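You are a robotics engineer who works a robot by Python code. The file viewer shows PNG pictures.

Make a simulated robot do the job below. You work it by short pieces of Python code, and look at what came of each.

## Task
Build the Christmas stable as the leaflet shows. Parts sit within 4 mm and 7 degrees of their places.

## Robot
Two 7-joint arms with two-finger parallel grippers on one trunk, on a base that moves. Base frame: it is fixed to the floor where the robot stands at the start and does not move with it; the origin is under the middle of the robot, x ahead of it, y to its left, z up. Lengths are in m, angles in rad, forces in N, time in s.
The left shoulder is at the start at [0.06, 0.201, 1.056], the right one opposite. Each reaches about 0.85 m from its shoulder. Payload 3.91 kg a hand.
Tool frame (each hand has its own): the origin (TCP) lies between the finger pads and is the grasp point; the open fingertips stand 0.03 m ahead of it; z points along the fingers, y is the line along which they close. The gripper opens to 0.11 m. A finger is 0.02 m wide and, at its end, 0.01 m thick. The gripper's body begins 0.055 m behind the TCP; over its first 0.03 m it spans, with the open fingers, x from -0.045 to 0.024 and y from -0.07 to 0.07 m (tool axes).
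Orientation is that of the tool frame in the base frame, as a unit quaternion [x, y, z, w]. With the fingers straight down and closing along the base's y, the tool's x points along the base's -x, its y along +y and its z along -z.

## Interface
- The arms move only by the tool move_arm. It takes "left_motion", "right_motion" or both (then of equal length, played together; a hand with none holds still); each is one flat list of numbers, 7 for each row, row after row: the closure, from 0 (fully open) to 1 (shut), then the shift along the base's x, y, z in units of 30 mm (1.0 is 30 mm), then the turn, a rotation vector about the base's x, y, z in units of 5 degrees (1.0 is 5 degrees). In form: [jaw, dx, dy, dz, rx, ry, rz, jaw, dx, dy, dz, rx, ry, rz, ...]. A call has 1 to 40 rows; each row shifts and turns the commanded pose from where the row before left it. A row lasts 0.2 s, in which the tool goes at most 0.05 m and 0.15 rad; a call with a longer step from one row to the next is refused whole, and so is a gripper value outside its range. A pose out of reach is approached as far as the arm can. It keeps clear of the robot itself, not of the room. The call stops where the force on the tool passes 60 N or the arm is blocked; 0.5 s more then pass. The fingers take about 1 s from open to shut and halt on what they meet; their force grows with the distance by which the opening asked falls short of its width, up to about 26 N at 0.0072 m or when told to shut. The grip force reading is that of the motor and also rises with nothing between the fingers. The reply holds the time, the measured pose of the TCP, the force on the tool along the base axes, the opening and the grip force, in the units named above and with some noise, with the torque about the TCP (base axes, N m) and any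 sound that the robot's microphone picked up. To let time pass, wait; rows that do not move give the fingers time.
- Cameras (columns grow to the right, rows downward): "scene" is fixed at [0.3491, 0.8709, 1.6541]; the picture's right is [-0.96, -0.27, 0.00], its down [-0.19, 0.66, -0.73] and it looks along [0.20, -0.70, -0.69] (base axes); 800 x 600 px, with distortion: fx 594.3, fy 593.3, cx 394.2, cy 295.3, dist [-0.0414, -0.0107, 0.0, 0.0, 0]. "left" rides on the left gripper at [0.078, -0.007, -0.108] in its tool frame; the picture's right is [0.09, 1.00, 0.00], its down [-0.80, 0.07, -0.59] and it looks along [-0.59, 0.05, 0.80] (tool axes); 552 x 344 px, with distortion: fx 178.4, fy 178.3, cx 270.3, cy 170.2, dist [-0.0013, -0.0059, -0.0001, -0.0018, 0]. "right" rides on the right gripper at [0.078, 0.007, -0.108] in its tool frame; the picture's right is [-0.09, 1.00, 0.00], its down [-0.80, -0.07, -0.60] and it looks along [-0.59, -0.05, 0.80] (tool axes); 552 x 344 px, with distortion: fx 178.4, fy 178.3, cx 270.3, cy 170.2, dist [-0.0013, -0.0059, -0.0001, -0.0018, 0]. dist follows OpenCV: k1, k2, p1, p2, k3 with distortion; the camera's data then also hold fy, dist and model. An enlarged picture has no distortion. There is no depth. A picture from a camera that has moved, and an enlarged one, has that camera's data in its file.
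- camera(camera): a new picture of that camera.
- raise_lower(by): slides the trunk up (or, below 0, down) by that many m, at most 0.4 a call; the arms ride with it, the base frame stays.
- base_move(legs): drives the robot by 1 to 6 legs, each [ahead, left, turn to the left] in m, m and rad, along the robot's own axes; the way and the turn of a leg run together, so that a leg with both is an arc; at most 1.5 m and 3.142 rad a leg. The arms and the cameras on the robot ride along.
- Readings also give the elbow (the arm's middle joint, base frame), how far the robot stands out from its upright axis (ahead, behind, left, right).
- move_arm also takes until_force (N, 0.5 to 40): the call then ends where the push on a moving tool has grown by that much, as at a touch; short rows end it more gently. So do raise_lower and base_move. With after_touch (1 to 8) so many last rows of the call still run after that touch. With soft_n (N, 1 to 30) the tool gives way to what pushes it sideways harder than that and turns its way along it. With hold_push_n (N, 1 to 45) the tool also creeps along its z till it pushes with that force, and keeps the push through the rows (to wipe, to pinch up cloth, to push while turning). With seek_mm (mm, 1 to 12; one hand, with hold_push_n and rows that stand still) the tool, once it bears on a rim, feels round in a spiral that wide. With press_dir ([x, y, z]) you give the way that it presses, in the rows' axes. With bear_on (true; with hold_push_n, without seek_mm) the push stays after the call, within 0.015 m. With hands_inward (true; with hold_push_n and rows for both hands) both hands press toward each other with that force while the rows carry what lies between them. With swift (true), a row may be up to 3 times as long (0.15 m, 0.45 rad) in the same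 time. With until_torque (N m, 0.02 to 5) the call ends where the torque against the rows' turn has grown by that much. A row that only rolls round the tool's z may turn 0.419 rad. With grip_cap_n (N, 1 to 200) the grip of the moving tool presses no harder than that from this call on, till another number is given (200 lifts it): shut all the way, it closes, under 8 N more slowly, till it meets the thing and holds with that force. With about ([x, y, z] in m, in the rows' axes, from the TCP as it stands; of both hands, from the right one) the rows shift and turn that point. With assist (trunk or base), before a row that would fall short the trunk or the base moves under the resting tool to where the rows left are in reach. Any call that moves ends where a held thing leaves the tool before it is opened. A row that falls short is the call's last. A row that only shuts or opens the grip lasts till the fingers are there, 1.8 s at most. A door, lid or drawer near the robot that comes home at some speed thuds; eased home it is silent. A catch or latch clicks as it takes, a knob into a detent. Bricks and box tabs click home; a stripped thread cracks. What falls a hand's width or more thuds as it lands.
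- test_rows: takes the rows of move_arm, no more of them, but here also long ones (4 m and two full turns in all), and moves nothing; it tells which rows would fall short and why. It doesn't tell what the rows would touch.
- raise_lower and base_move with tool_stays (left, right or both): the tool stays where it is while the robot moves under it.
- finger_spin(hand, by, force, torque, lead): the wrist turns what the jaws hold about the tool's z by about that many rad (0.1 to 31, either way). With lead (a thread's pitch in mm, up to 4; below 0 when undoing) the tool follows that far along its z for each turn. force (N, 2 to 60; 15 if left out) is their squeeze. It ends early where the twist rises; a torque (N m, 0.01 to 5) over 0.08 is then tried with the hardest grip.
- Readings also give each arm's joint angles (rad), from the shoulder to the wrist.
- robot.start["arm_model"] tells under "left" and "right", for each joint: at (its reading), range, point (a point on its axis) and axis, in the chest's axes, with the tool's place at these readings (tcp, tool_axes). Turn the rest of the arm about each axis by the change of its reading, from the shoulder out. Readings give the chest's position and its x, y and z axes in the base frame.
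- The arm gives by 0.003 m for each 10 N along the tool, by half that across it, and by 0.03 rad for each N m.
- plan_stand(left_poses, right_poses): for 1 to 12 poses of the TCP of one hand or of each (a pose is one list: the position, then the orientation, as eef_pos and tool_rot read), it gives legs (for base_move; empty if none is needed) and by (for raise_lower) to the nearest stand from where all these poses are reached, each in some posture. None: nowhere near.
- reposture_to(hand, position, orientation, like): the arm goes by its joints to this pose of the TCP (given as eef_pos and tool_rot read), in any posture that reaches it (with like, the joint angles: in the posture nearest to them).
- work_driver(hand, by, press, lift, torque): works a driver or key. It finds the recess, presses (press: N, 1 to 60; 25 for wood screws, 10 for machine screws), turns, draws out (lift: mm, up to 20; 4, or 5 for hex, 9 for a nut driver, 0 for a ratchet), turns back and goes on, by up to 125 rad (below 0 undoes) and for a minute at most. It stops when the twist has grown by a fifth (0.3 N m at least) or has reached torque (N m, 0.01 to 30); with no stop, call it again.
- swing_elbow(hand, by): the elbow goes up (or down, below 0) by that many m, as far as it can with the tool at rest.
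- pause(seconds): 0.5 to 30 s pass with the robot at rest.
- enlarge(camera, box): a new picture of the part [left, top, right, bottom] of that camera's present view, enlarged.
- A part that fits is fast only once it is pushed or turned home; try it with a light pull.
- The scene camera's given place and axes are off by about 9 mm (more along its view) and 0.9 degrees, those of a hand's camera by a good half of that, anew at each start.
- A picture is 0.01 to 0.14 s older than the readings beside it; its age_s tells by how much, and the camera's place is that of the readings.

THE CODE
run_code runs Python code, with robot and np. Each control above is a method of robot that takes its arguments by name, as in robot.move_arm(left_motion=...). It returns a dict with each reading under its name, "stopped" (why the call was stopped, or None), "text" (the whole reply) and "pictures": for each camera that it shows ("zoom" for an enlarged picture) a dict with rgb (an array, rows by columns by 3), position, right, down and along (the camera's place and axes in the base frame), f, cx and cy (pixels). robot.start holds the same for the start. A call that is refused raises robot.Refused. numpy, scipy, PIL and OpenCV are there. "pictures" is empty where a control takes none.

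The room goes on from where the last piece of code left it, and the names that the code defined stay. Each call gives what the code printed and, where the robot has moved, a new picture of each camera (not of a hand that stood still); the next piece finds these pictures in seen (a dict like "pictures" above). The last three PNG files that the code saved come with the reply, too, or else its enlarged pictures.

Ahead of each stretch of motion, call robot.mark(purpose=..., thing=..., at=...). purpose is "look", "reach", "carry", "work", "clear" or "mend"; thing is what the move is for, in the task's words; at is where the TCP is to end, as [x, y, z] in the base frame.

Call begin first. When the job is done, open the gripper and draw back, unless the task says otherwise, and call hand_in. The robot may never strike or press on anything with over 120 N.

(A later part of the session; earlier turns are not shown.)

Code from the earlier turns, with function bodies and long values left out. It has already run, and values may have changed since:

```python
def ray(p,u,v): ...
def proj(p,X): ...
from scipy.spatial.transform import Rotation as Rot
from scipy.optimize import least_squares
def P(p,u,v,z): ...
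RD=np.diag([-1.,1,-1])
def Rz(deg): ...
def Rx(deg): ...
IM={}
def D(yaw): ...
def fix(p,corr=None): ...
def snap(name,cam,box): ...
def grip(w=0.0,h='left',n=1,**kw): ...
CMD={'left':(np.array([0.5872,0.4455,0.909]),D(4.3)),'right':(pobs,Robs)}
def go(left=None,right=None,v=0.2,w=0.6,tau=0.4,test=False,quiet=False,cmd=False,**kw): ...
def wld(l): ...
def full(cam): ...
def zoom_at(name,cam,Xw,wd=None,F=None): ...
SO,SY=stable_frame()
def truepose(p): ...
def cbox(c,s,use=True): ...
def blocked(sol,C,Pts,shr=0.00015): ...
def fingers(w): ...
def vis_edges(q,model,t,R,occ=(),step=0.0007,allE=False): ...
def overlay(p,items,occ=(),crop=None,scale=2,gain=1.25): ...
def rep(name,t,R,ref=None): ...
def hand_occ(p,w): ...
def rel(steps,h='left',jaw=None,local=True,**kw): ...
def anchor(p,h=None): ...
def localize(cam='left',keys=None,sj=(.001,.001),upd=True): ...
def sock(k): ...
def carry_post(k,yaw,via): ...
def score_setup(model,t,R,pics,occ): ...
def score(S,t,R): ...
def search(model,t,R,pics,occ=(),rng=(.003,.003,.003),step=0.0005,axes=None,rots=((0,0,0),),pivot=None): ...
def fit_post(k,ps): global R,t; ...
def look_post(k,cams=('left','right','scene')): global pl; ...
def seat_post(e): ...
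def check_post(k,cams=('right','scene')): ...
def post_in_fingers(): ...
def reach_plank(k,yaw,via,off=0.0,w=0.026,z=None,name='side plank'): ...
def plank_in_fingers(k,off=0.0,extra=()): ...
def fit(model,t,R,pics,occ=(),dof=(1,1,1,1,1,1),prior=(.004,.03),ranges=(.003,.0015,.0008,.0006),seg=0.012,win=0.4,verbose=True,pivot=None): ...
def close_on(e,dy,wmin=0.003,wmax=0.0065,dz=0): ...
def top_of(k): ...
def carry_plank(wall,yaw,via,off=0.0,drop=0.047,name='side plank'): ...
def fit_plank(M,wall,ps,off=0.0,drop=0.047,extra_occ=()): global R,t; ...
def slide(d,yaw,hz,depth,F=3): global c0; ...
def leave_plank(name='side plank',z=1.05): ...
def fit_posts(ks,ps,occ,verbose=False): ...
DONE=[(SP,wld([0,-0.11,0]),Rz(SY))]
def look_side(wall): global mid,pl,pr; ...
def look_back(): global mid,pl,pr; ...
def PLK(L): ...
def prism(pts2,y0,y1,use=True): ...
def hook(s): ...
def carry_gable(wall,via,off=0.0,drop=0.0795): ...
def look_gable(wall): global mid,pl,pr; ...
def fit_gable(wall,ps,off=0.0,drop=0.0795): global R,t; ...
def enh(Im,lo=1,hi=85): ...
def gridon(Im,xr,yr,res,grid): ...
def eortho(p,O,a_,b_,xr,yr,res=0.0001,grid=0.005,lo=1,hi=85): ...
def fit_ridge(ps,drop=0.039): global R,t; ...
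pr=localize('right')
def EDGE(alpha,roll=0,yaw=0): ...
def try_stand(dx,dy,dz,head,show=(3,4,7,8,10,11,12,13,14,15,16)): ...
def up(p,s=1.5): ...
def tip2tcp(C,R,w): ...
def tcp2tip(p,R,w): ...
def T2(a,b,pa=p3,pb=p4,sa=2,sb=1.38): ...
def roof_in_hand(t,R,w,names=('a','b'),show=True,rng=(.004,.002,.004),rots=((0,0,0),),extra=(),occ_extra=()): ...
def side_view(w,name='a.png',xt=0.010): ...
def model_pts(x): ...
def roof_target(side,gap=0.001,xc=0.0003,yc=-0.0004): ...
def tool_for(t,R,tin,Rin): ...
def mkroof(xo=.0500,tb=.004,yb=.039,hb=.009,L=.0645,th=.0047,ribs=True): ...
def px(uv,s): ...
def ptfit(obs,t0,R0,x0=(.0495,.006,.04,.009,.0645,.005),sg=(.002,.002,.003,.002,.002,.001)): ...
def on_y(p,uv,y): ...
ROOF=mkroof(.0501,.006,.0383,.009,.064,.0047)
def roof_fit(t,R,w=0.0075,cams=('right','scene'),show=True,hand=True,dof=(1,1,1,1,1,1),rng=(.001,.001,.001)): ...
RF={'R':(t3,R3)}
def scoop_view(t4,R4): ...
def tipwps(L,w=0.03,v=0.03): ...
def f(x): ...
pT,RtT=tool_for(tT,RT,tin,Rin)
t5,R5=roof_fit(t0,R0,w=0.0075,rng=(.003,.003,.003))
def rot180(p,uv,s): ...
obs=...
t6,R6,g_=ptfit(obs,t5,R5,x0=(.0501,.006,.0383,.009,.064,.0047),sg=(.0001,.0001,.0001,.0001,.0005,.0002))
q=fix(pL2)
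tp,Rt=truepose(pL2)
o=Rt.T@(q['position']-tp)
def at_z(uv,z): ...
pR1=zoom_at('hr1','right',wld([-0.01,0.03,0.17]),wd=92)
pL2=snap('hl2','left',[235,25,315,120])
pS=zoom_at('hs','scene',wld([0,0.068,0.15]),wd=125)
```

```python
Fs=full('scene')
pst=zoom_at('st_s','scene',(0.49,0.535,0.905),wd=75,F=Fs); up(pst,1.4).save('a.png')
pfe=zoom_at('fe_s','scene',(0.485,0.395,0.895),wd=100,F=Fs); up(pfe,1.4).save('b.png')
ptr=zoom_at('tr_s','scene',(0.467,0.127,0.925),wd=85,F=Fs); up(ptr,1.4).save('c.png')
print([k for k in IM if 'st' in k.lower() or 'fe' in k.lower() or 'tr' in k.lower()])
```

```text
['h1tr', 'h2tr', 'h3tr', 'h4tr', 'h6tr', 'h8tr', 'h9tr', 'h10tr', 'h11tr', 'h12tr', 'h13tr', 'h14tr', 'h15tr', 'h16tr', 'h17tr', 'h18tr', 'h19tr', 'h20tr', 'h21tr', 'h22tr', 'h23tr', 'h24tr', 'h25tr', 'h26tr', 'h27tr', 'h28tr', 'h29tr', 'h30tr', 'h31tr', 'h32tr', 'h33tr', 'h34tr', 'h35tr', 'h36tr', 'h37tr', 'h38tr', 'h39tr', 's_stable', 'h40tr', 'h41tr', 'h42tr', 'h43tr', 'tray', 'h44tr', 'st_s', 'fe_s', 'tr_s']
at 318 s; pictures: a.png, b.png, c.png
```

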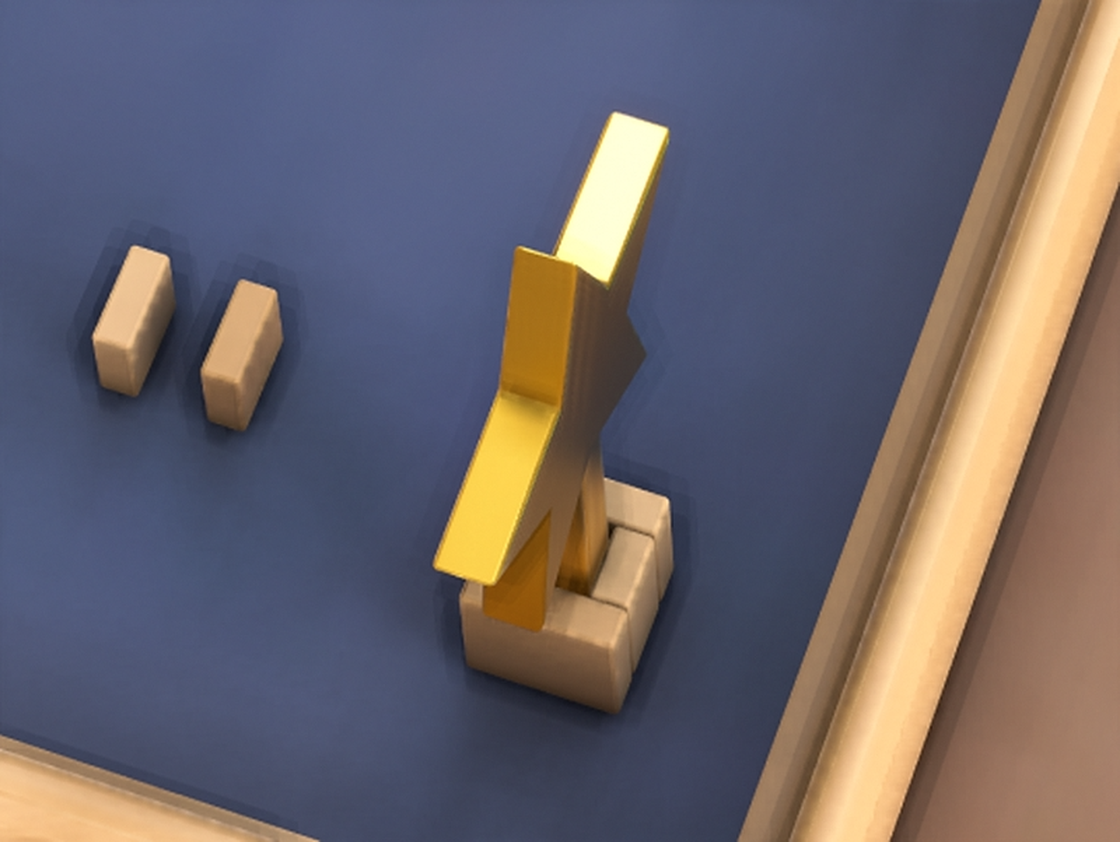

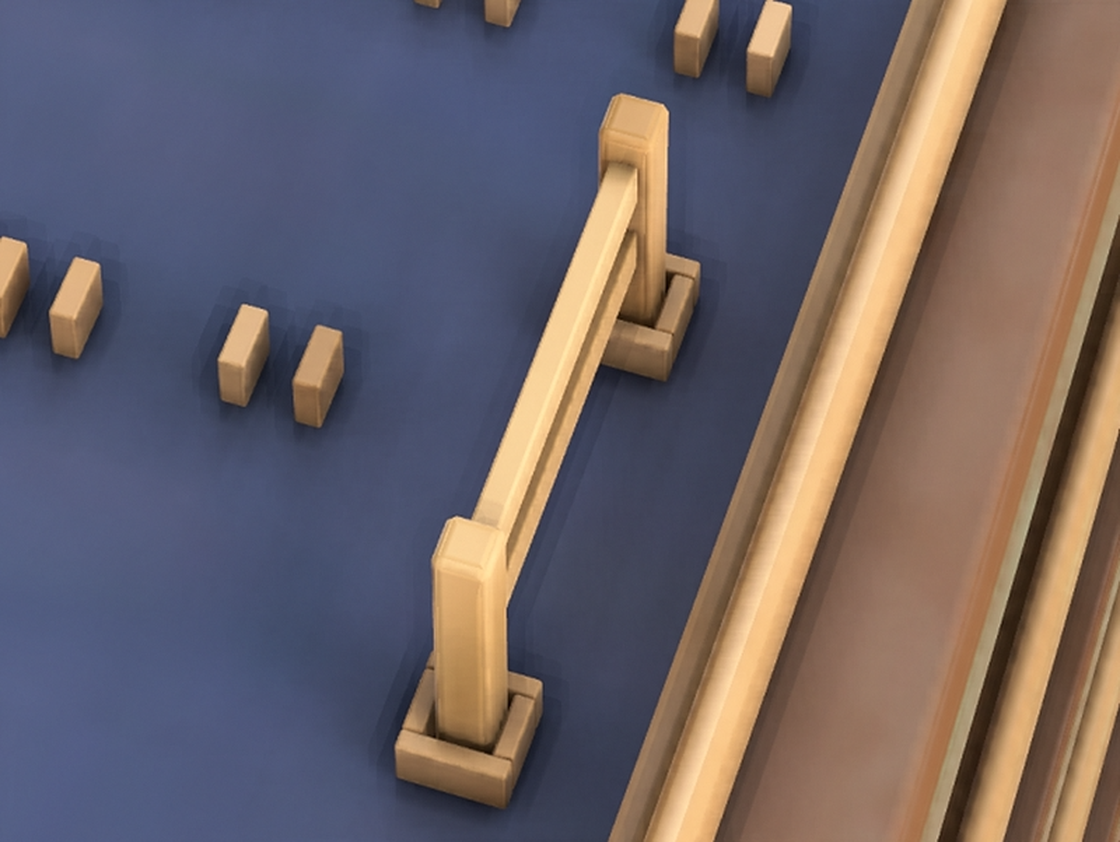

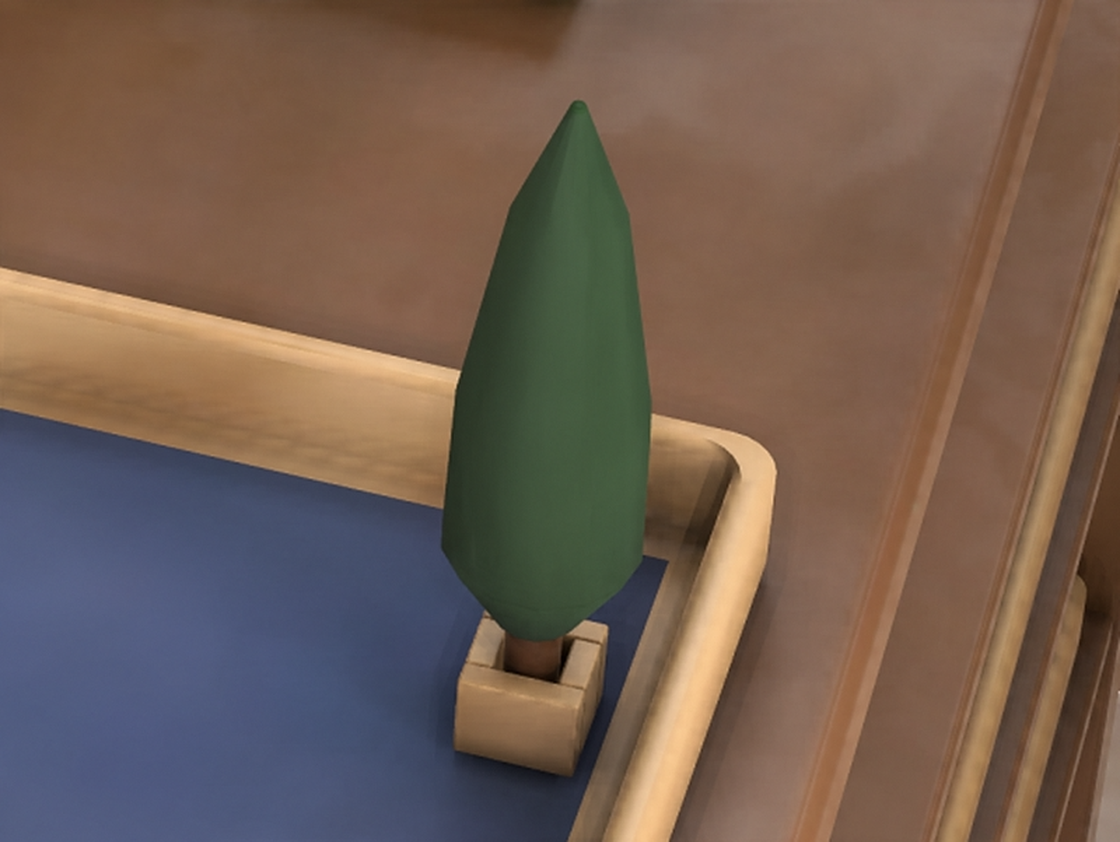

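```python
def Pp(p,uv,s,z): return P(p,*px(uv,s),z)
a_=Pp(pst,(621,715),1.4,0.8675); b_=Pp(pst,(467,668),1.4,0.8675); print(a_,b_,np.linalg.norm(a_-b_),np.degrees(np.arctan2(*(b_-a_)[1::-1])))
ex=(b_-a_)/np.linalg.norm(a_-b_); ey=np.array([-ex[1],ex[0],0]); wS=np.linalg.norm(a_-b_); cS=(a_+b_)/2-ey*wS/2; print('star socket',cS)
def on_plane(p,uv,s,O,n):
    q=fix(p); d=ray(q,*px(uv,s)); return q['position']+d*((O-q['position'])@n)/(d@n)
print('sock top',on_plane(pst,(617,632),1.4,a_,ey)-cS)
# star points: -x face and +x face
sobs=[((577,262),0,-1),((515,246),0,1),((497,585),1,-1),((433,568),1,1),((669,128),4,-1),((613,111),4,1),((545,631),2,-1),((483,615),2,1),((647,354),3,-1)]
iobs=[((560,407),0,-1),((499,392),0,1),((608,285),4,-1),((551,510),1,-1)]
def spt(k,sg,Rr,T_,inner=False):
    a=np.radians(72*k+(36 if inner else 0)); return np.array([sg*T_/2,Rr*np.sin(a),Rr*np.cos(a)])
def f(x):
    R_=Rz(-1.6)@Rot.from_rotvec(x[3:6]).as_matrix(); c=x[:3]
    e=[(proj(fix(pst),c+R_@spt(k,sg,x[6],x[8]))-px(uv,1.4))/1.0 for uv,k,sg in sobs]+[(proj(fix(pst),c+R_@spt(k,sg,x[7],x[8],True))-px(uv,1.4))/1.5 for uv,k,sg in iobs]
    foot=c+R_@np.array([0,0,-(c[2]-0.872)])
    return np.concatenate([np.ravel(e),(foot-cS)[:2]/0.0006,x[3:6]/0.08])
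s=least_squares(f,[cS[0],cS[1],0.915,0,0,0,0.022,0.01,0.005],x_scale=.001); print(s.x.round(4),np.degrees(s.x[3:6]).round(1),np.abs(s.fun).max())
stC=s.x[:3].copy()
for nm,p,uvs in (('fence+y',pfe,((507,809),(396,778))),('tree',ptr,((573,776),(454,751)))):
    a_=Pp(p,uvs[0],1.4,0.8675); b_=Pp(p,uvs[1],1.4,0.8675); w_=np.linalg.norm(a_-b_); print(nm,(a_+b_)/2-np.array([0.028,1,0])*w_/2,w_)
```

```text
[0.4829 0.5433 0.8675] [0.498  0.5431 0.8675] 0.015048413718020216 -0.6124706425235191
star socket [0.4904 0.5357 0.8675]
sock top [-0.0077  0.0076  0.0169]
[0.4899 0.5353 0.9127 0.0013 0.0024 0.0079 0.0235 0.0104 0.0057] [0.1 0.1 0.5] 1.7434067934196946
fence+y [0.4873 0.4291 0.8675] 0.015407070256496283
tree [0.4676 0.1275 0.8675] 0.01681528892406481
at 318 s; pictures: none, as the robot has not moved
```

```python
p,R=CMD['left']; pe=p-R[:,2]*0.034+np.array([0,0.002,0.006]); Re=EDGE(5,-26,SY)
wpA=[(p-R[:,2]*0.02,None,0.02,0.06),(pe,Re,0.03,0.1)]
RS=D(-91.2); phs=np.array([0.490,0.535,0.985])
wpB=[((0.47,-0.09,1.11),EDGE(35,-14,-2),0.03),((0.475,0.08,1.14),EDGE(72,-3,-2),0.03),(phs+[0,-0.05,0.07],RS,0.03),(phs,RS,0.03,0.12)]
go(left=wpA+wpB,cmd=True,test=True)
robot.mark(purpose='clear',thing='roof panel',at=[float(x) for x in pe])
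r=grip(0.02)
r=go(left=wpA,cmd=True,tau=0.3)
print(r['left_joint angles'])
pS=zoom_at('hs','scene',wld([0,0.068,0.15]),wd=125); up(pS,1.4).save('a.png')
pL2=zoom_at('hl','left',wld([-0.06,0.09,0.13]),wd=150); up(pL2,2).save('b.png')
```

```text
29 every row is in reach
t=319.1 stopped=None
 left p=[ 0.5114 -0.123   1.0431] rpy=[ 89.68 -28.02 -91.57] F=[0.3, -0.8, -0.4] T=[0.05, 0.03, -0.02] w=0.0192 g=0.0 | meanF [[-0.15, -0.09, 0.56]]
t=320.4 stopped=None
 left p=[ 0.4777 -0.1199  1.0502] rpy=[ 84.67 -26.31 -92.11] F=[0.6, -0.1, 0.2] T=[0.02, -0.01, -0.03] w=0.0304 g=0.0
[0.25, 1.18, 0.808, 2.121, 0.347, -1.939, -2.103]
at 320 s; pictures: scene, left, a.png, b.png
```

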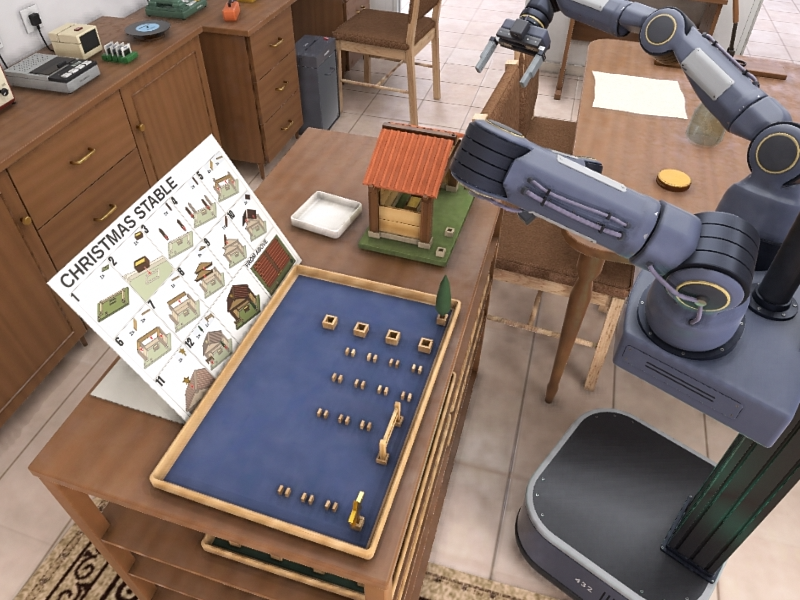

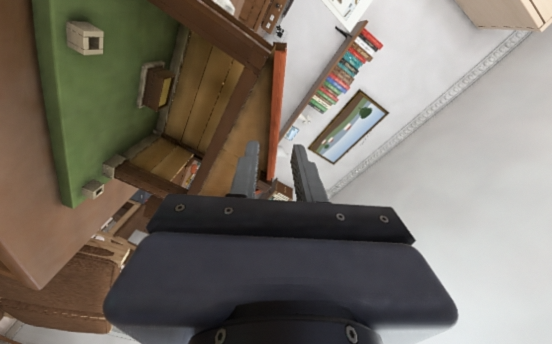

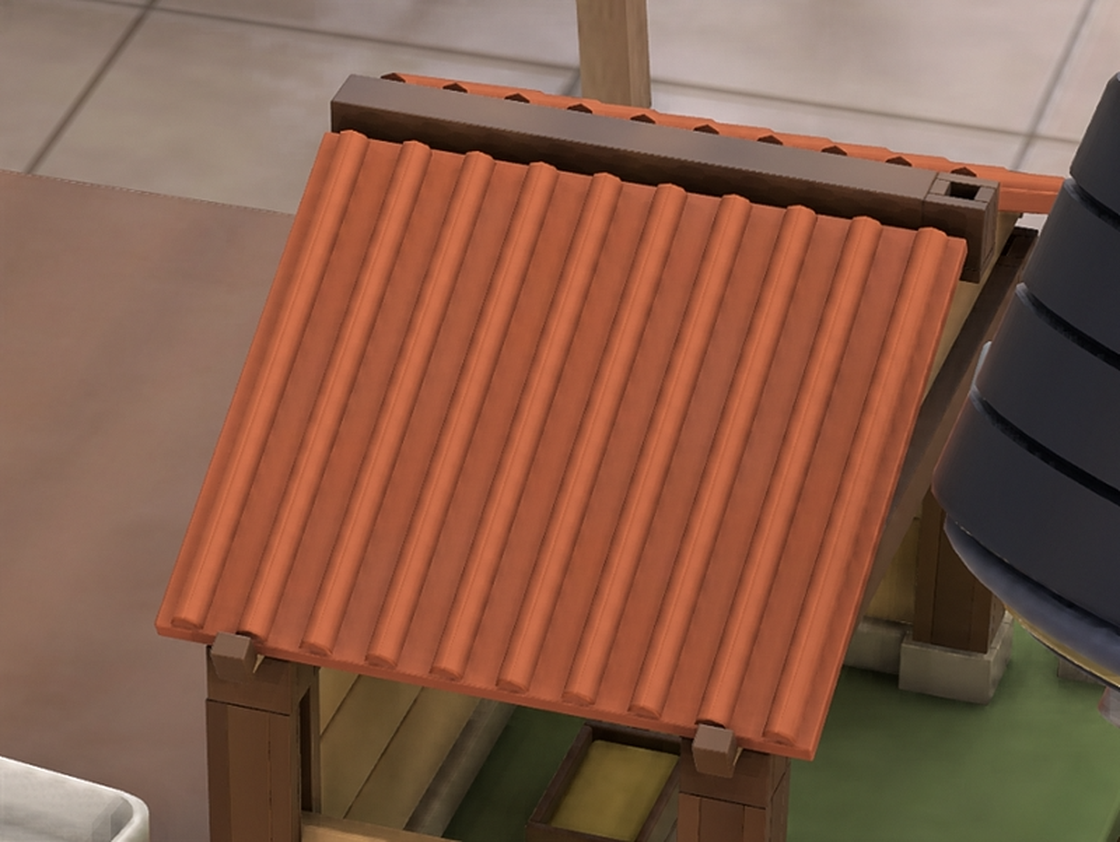

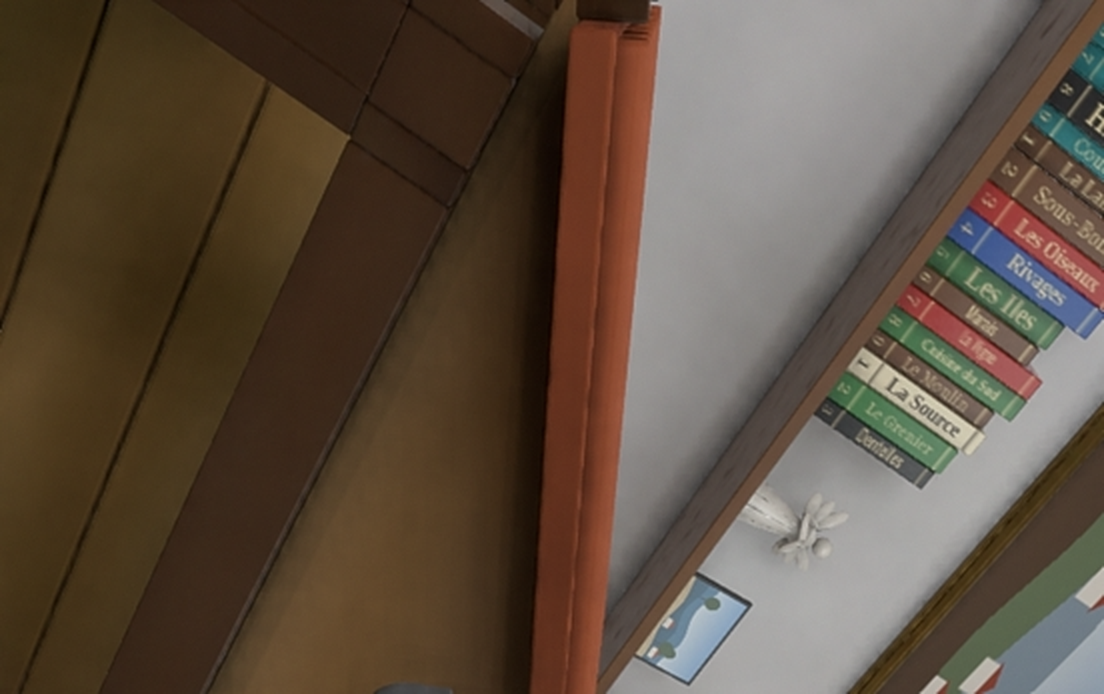

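```python
t7,R7=roof_fit(wld([0,0.0685,0.148]),Rz(SY)@Rx(-28),hand=False,show=False); RF['L']=(t7,R7); DONE.append((ROOF,t7,R7))
phs=np.array([0.490,0.535,0.975])
wpB=[((0.47,-0.09,1.11),EDGE(35,-14,-2),0.03),((0.475,0.08,1.14),EDGE(72,-3,-2),0.03),(phs+[0,-0.05,0.07],RS,0.03),(phs,RS,0.03,0.12)]
robot.mark(purpose='reach',thing='star',at=[0.490,0.535,0.933])
r=go(left=wpB,cmd=True,v=0.22)
print(r['left_joint angles'])
Fl=full('left'); Fs=full('scene')
pl=zoom_at('st_l','left',stC,wd=92,F=Fl); up(pl,2.4).save('a.png')
ps=zoom_at('st_s2','scene',stC+[0,0,0.02],wd=90,F=Fs); up(ps,1.2).save('b.png')
```

```text
fit n [22, 22, 49, 40] med mm [0.22, 0.16, 0.07, 0.09] sd [0.07 0.17 0.1  1.76 1.88 1.54]
roof world [ 0.602  -0.1153  1.0391] local [ -0.49  67.55 148.92] rpy [-27.68   0.06  -0.01]
t=329.3 stopped=None
 left p=[0.4919 0.5313 0.9755] rpy=[  0.     0.   -90.81] F=[0.7, -0.7, -0.3] T=[-0.01, 0.01, 0.01] w=0.0304 g=0.1
[0.689, 0.777, -0.953, 1.115, 0.599, 1.178, -2.66]
at 329 s; pictures: scene, left, a.png, b.png
```

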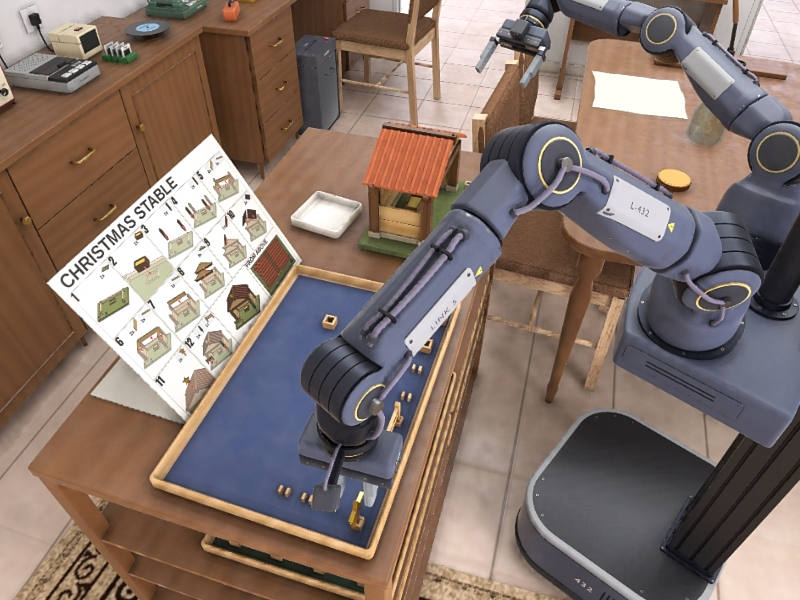

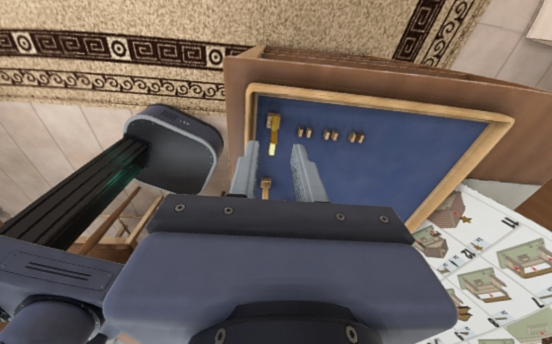

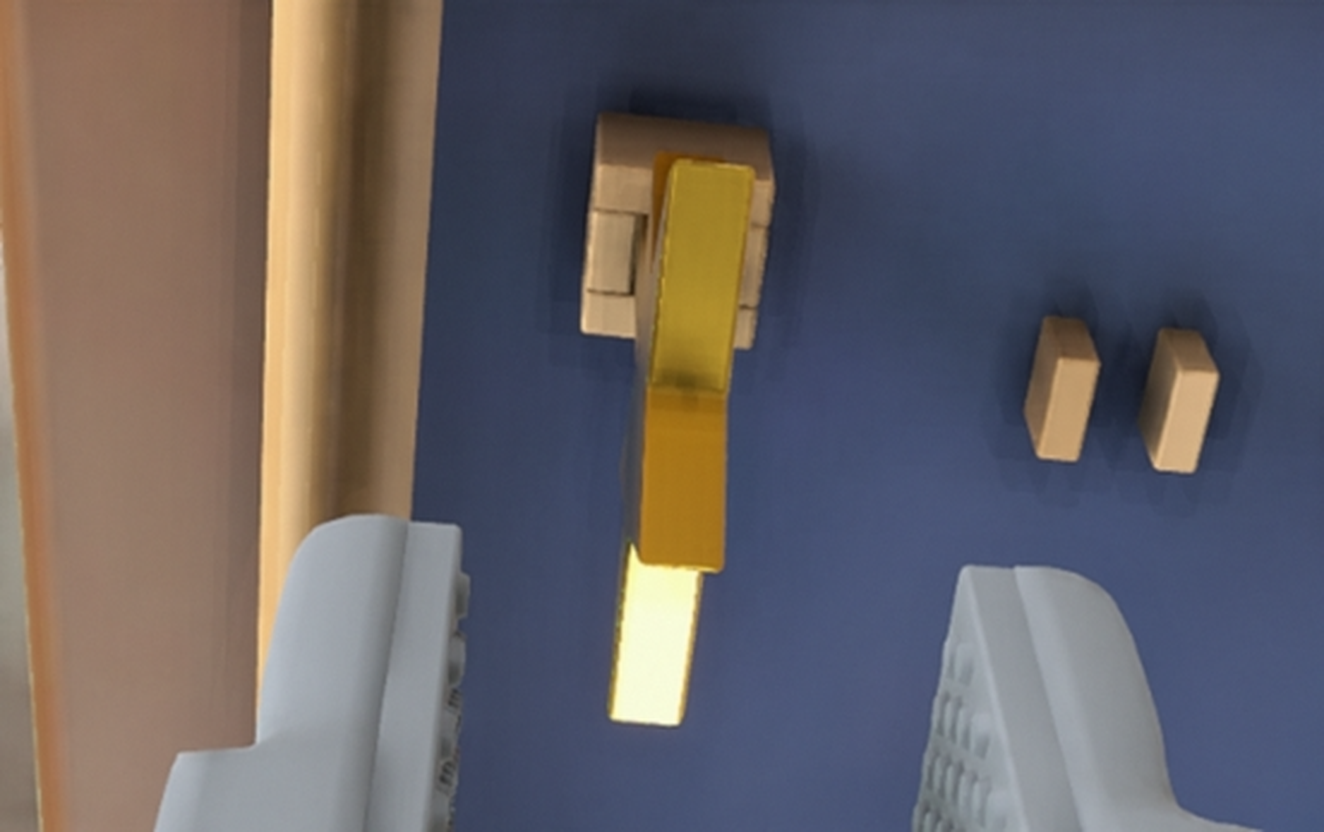

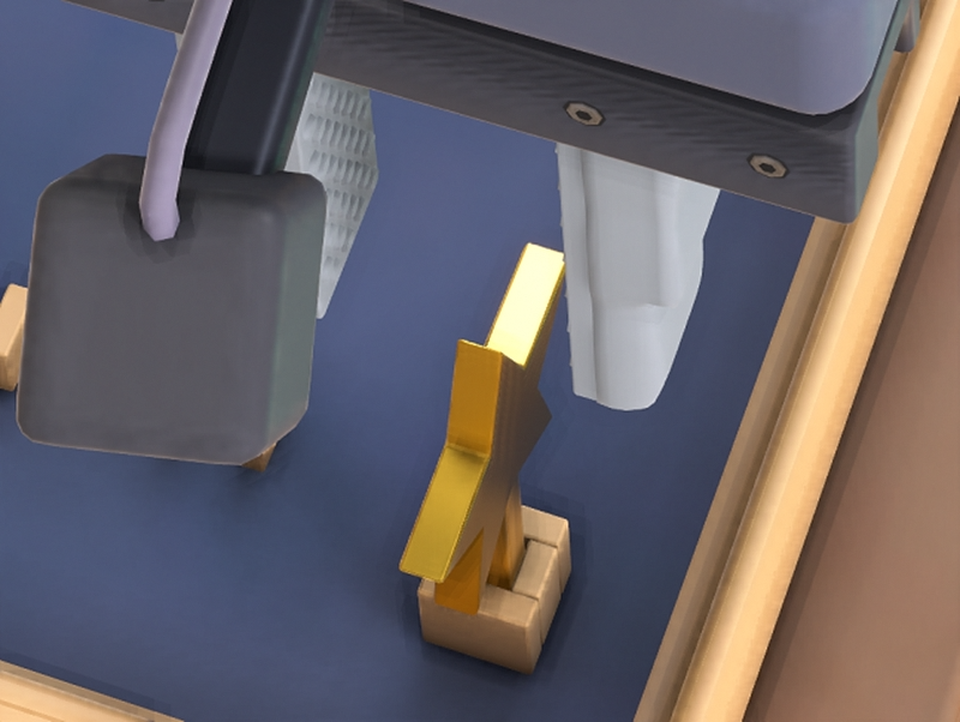

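```python
def star_fit(sets,c0,R0,zp=0.001,rp=(0.02,0.02,0.05),geo=(.0235,.0104,.0057),gs=(.0002,.0003,.0002)):
    def f(x):
        R_=Rot.from_rotvec(x[3:6]).as_matrix()@R0; e=[]
        for p,s_,L in sets:
            for uv,k,sg,inn in L: e.append((proj(fix(p),x[:3]+R_@spt(k,sg,x[7] if inn else x[6],x[8],inn))-px(uv,s_))/1.0)
        return np.concatenate([np.ravel(e),[(x[2]-c0[2])/zp],x[3:6]/rp,(x[6:]-geo)/gs])
    s=least_squares(f,np.r_[c0,0,0,0,geo],x_scale=.001); R_=Rot.from_rotvec(s.x[3:6]).as_matrix()@R0
    print(s.x[:3].round(4),Rot.from_matrix(R_).as_euler('xyz',degrees=True).round(2),(s.x[6:]*1000).round(2),'res',np.abs(s.fun).max().round(1),'sd',(np.sqrt(np.diag(np.linalg.inv(s.jac.T@s.jac)))[:6]*1000).round(1)); return s.x[:3],R_
Ll=[((671,157),1,-1,0),((756,164),1,1,0),((648,389),0,-1,1),((728,395),0,1,1),((640,567),0,-1,0),((723,574),0,1,0),((608,722),4,-1,0),((683,728),4,1,0),((655,151),2,-1,0)]
c_,R_=star_fit([(pl,2.4,Ll)],stC,Rz(-1.3))
tp,Rt=truepose(pl); print('in tool',(Rt.T@(c_-tp)*1000).round(1),tp,CMD['left'][0],Rot.from_matrix(Rt@RD.T).as_euler('xyz',degrees=True))
```

```text
[0.4909 0.5354 0.9134] [-0.08 -0.06 -1.25] [23.68 10.44  5.76] res 0.9 sd [0.1 0.4 0.8 4.8 5.1 3.9]
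in tool [ 2.7 -1.1 61.3] [0.492  0.5326 0.9747] [0.49  0.535 0.975] [ -0.0111   0.0093 -90.6644]
at 329 s; pictures: none, as the robot has not moved
```

```python
anchor(pl,'left'); pg=c_+np.array([0,0,0.0195]); Rg=D(-91.25)
robot.mark(purpose='reach',thing='star',at=[float(x) for x in pg])
r=go(left=[(pg+[0,0,0.025],Rg,0.026,0.08),(pg,Rg,0.02,0.06)],cmd=True,tau=0.3)
Fl=full('left'); pl=zoom_at('st_l','left',c_,wd=92,F=Fl); up(pl,2.4).save('a.png')
```

```text
t=330.6 stopped=None
 left p=[0.49   0.5363 0.9341] rpy=[ -0.08   0.24 -91.62] F=[0.6, -0.9, -0.7] T=[0.02, -0.03, 0.0] w=0.0195 g=0.1
at 331 s; pictures: scene, left, a.png
```

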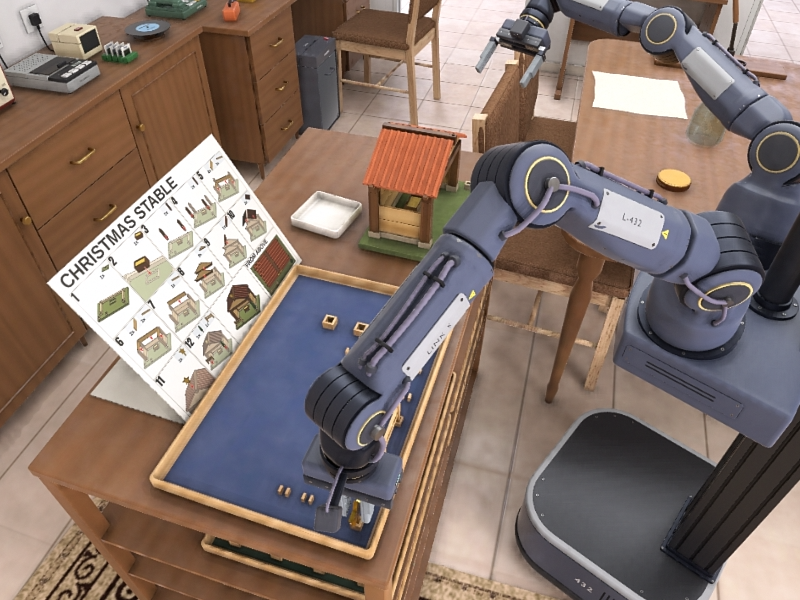

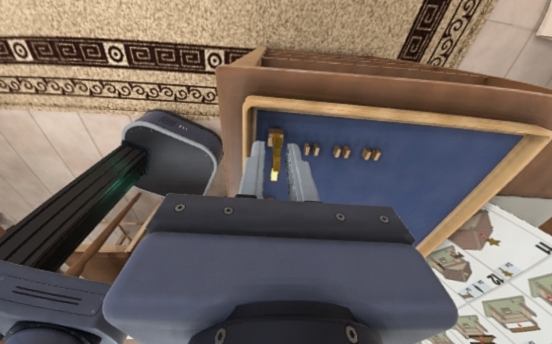

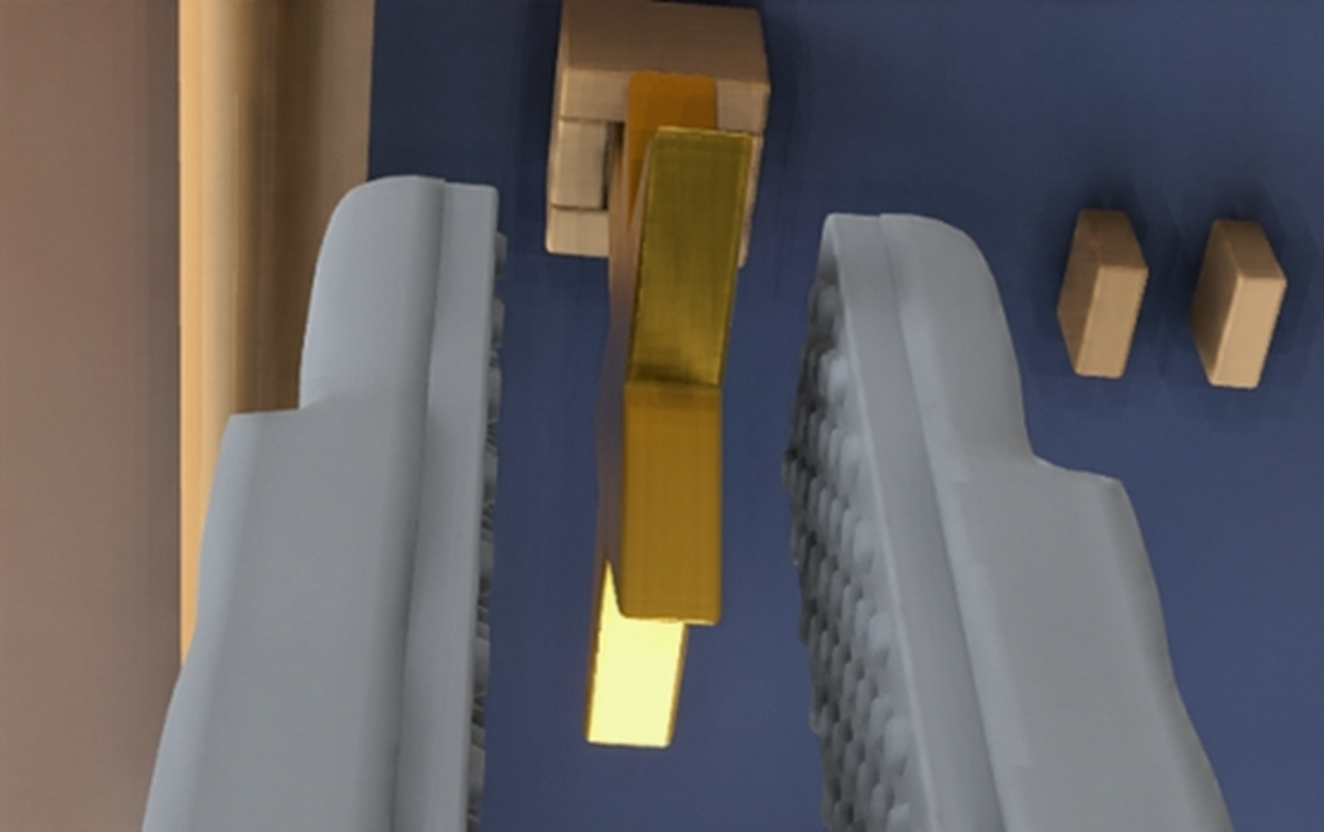

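```python
Ll=[((653,125),1,-1,0),((757,133),1,1,0),((627,378),0,-1,1),((721,386),0,1,1),((621,618),0,-1,0),((721,626),0,1,0),((586,743),4,-1,0),((670,749),4,1,0),((630,71),2,-1,0),((716,77),2,1,0)]
c_,R_=star_fit([(pl,2.4,Ll)],c_,R_,zp=0.002,geo=(.0237,.0104,.0058))
tp,Rt=truepose(pl); e=Rt.T@(c_-tp); print('in tool',(e*1000).round(1),'yaw diff',Rot.from_matrix(R_@(Rt@RD.T@Rz(90)).T).as_euler('xyz',degrees=True))
d=Rt[:,1]*e[1]*1000
r=rel([(d[0],d[1],0),(0,0,0)],local=False,jaw=0.009,quiet=True)
r=grip(0.0)
assert 0.003<r['left_gripper_width']<0.0075
p,R=CMD['left']
robot.mark(purpose='carry',thing='star',at=[float(p[0]),float(p[1]),float(p[2])+0.04])
r=go(left=[(p+[0,0,0.02],None,0.0,0.04),(p+[0,0,0.04],None,0.0,0.08)],cmd=True,tau=0.3)
Fl=full('left'); tp,Rt=truepose(Fl); c0=tp+Rt@np.array([e[0],0,e[2]])
pl=zoom_at('st_l','left',c0+[0,0,-0.015],wd=92,F=Fl); up(pl,2.4).save('a.png')
ps=zoom_at('st_s2','scene',c0+[0,0,-0.02],wd=70); up(ps,1.4).save('b.png')
```

```text
[0.4908 0.5363 0.913 ] [-0.16  0.06 -1.47] [23.65 10.58  5.74] res 2.1 sd [0.1 0.6 1.  3.6 3.6 3.3]
in tool [-0.9  0.8 21.2] yaw diff [-0.4903 -0.0736  0.196 ]
  moved [ 2.5 -1.   0. ]
t=332.4 stopped=None
 left p=[0.4922 0.5354 0.9345] rpy=[  0.    -0.16 -91.62] F=[-0.2, -0.1, -0.4] T=[0.02, 0.02, -0.01] w=0.0055 g=26.3 | meanF [[-0.4, 0.0, 0.49]]
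t=334.0 stopped=None
 left p=[0.493  0.5346 0.9746] rpy=[  0.    -0.16 -91.62] F=[0.4, 0.5, -0.4] T=[0.02, 0.04, 0.02] w=0.0055 g=26.3
at 334 s; pictures: scene, left, a.png, b.png
```

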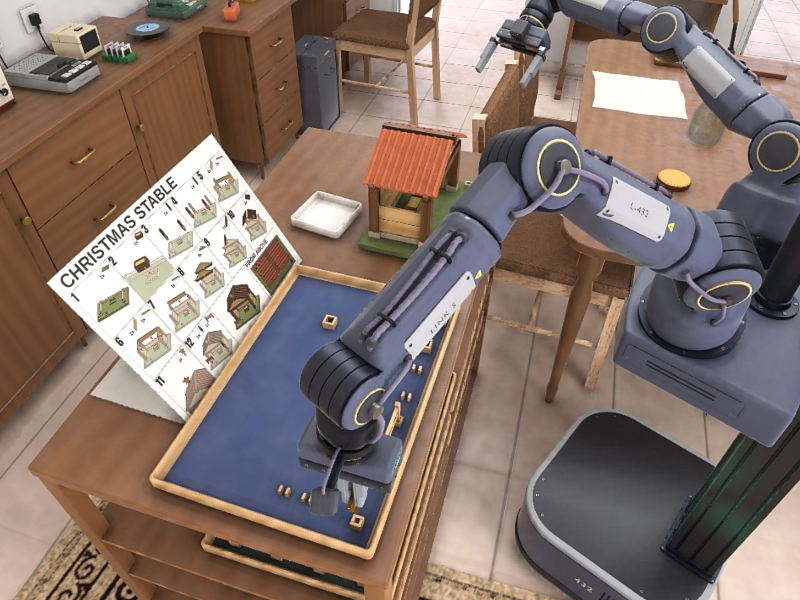

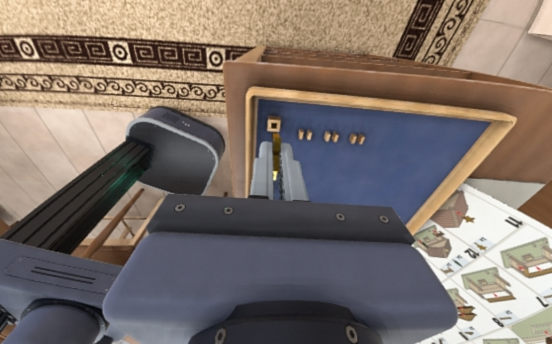

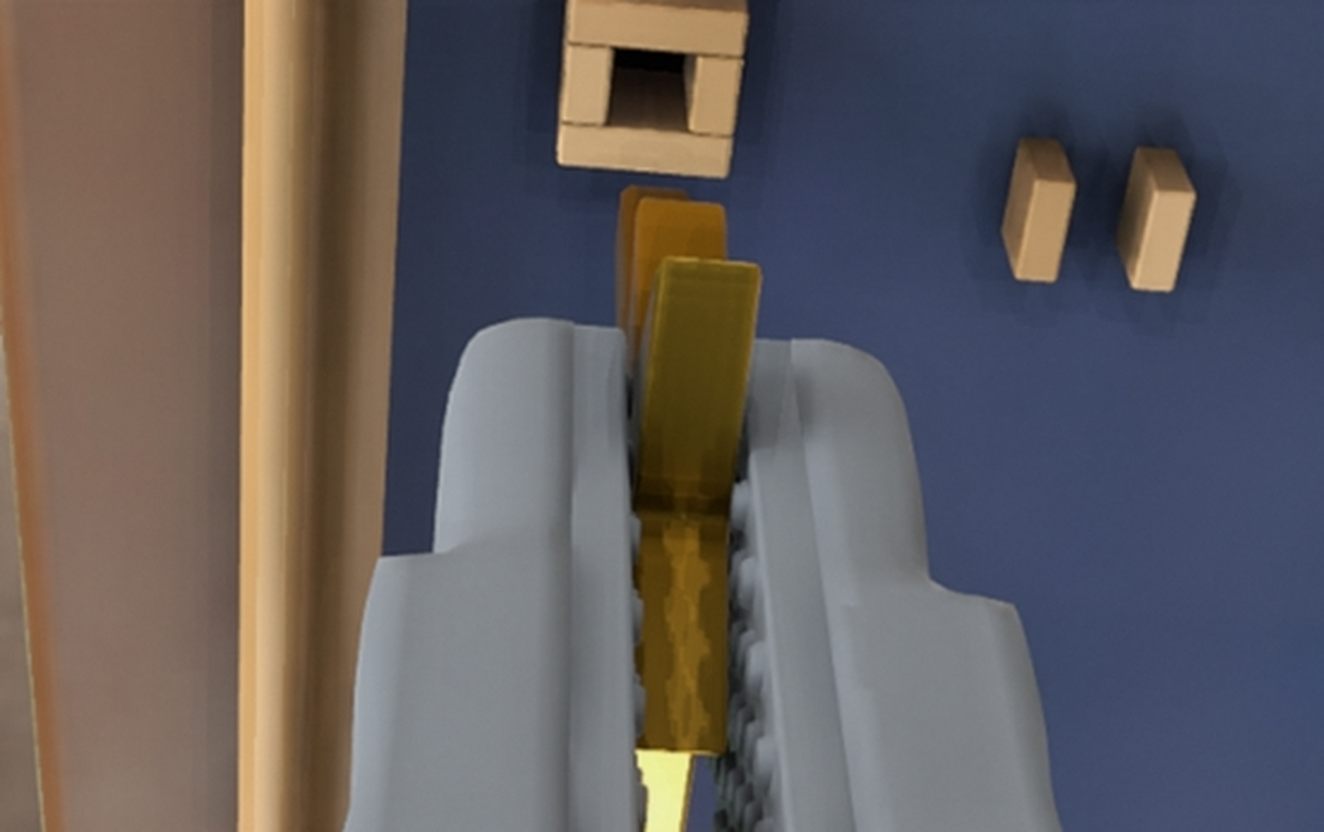

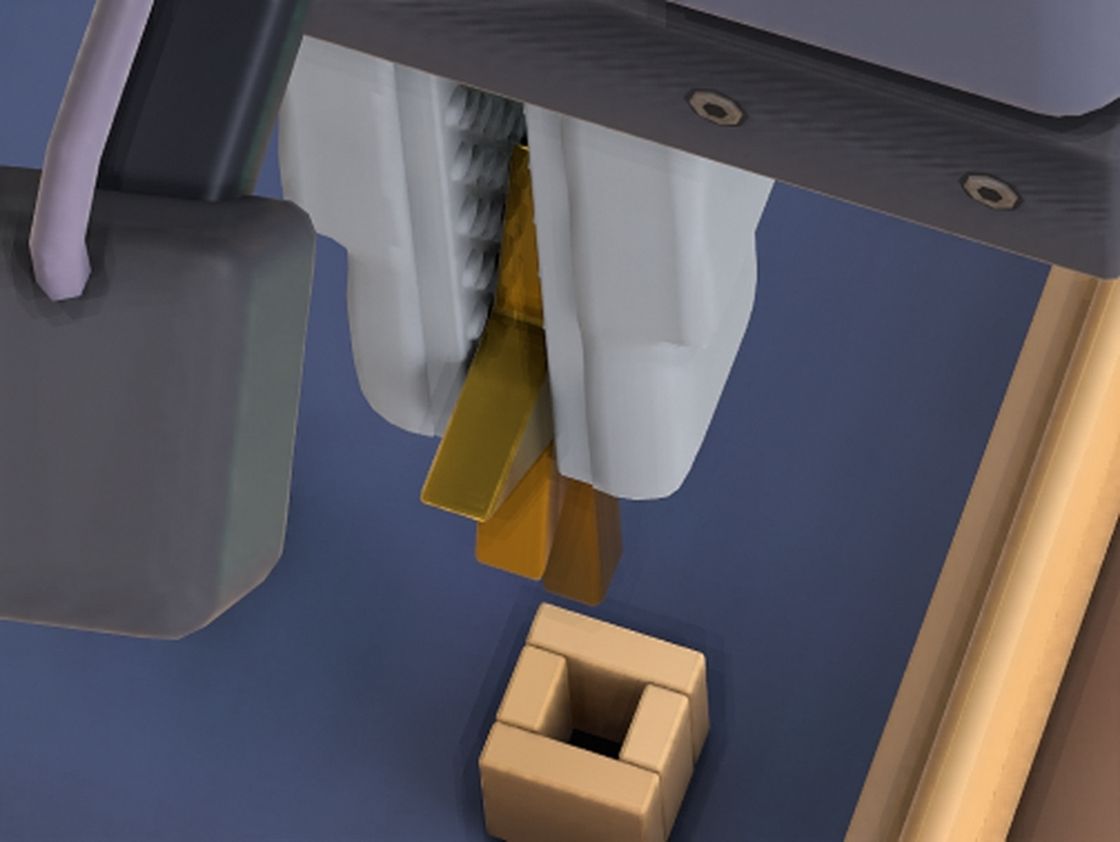

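```python
Ll=[((659,255),1,-1,0),((763,262),1,1,0),((637,509),0,-1,1),((730,516),0,1,1),((726,753),0,1,0),((636,197),2,-1,0),((724,202),2,1,0)]
c_,R_=star_fit([(pl,2.4,Ll)],c0,Rz(-1.6),zp=0.001,geo=(.0237,.0104,.0058),rp=(.01,.005,.005))
e=Rt.T@(c_-tp); print('in tool',(e*1000).round(2))
for uv in ((620,184),(691,190)):
    print('left',(R_.T@(on_plane(pl,uv,2.4,c_+R_@[0,0.00285,0],R_[:,1])-c_)*1000).round(2))
# scene: offset from arm tip
o1=on_plane(ps,(488,521),1.4,c_+R_@[-0.0029,0,0],R_[:,0]); 
for uv in ((488,521),(540,583),(599,606),(623,552)):
    print('scene',(R_.T@(on_plane(ps,uv,1.4,c_+R_@[-0.0029,0,0],R_[:,0])-c_)*1000).round(2))
print('stem corner tri',T2((620,184),(599,606),pl,ps,2.4,1.4),'arm tri',T2((659,255),(488,521),pl,ps,2.4,1.4))
ph_=zoom_at('rh','scene',wld([-0.071,0,0.1845]),wd=30); up(ph_,1.3).save('a.png')
```

```text
[0.4909 0.5359 0.9516] [ 0.06  0.11 -1.57] [23.59 10.57  5.76] res 1.5 sd [0.1 0.5 0.8 4.7 3.2 4. ]
in tool [-0.74  0.02 21.52]
left [ -2.81   2.85 -45.2 ]
left [  2.71   2.85 -45.14]
scene [-2.9  20.71  4.3 ]
scene [ -2.9   12.62 -21.53]
scene [ -2.9    1.98 -46.06]
scene [ -2.9   -3.59 -47.24]
stem corner tri (array([488.2, 537.8, 904.5]), array([0.2, 0.2])) arm tri (array([488.8, 556.1, 954.6]), array([0.1, 0.1]))
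at 334 s; pictures: a.png
```

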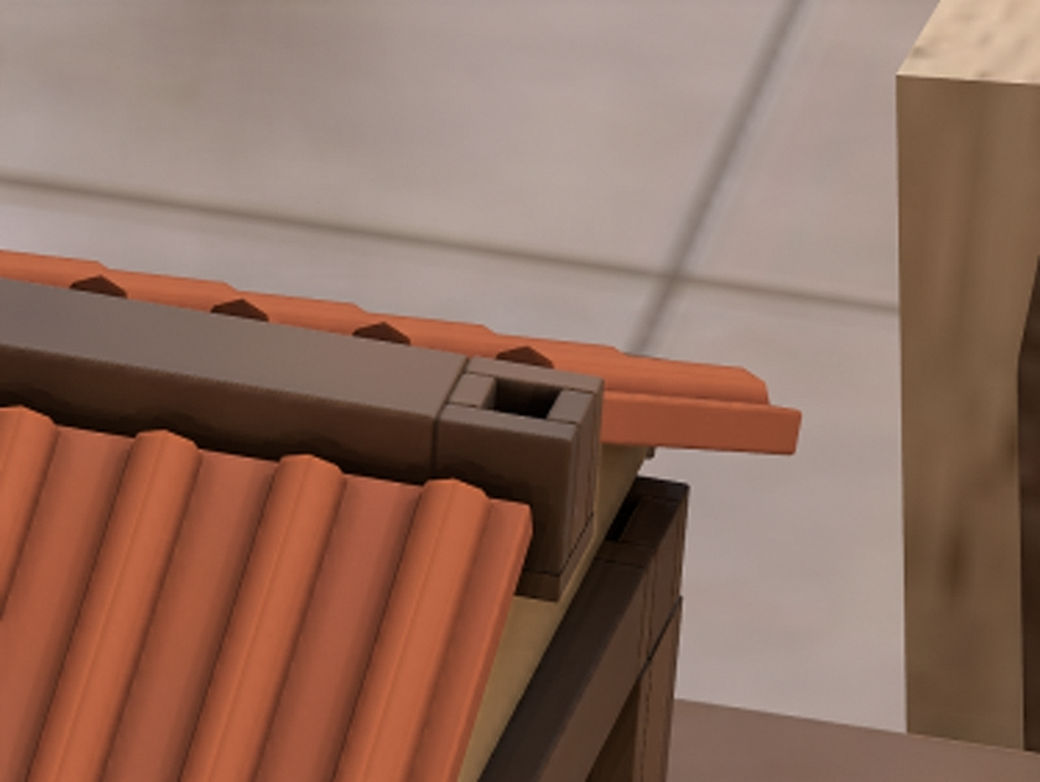

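```python
hl=on_y(ph_,px((522.5,399),1.3),-0.0004); print(hl)
HS=wld(np.array([hl[0]/1000,-0.0004,0.1847])); stem_t=np.array([-0.0004,0.0,0.066])
RH=D(-90+SY); pH=HS-RH@stem_t+[0,0,0.009]; print(pH)
anchor(pl,'left')
wp=[((0.497,0.36,1.10),None,0.0),((0.52,-0.06,1.18),RH,0.0),(pH+[0,0.004,0.02],RH,0.0),(pH,RH,0.0,0.06)]
go(left=wp,cmd=True,test=True,v=0.22,tau=0.5)
robot.mark(purpose='carry',thing='star',at=[float(pH[0]),float(pH[1]),float(pH[2])-0.024])
r=go(left=wp,cmd=True,v=0.22,tau=0.5)
print(r['left_joint angles'])
def star_views():
    global pl,ps,pr
    pl=zoom_at('sh_l','left',HS+[0,0,0.008],wd=60); ps=zoom_at('sh_s','scene',HS+[0,0,0.012],wd=34); pr=zoom_at('sh_r','right',HS+[0,0,0.015],wd=46)
    up(pl,2.2).save('a.png'); up(ps,1.4).save('b.png'); up(pr,2.2).save('c.png')
star_views()
```

```text
[-71.22  -0.4  183.51]
[ 0.5286 -0.18    1.1499]
22 every row is in reach
t=338.8 stopped=None
 left p=[ 0.5308 -0.1812  1.1502] rpy=[ -0.24  -0.25 -92.27] F=[-0.2, 0.0, -0.5] T=[0.02, -0.02, -0.03] w=0.0055 g=26.2
[-0.703, 1.042, -1.07, 0.829, 0.524, 1.597, -1.187]
at 339 s; pictures: scene, left, a.png, b.png, c.png
```

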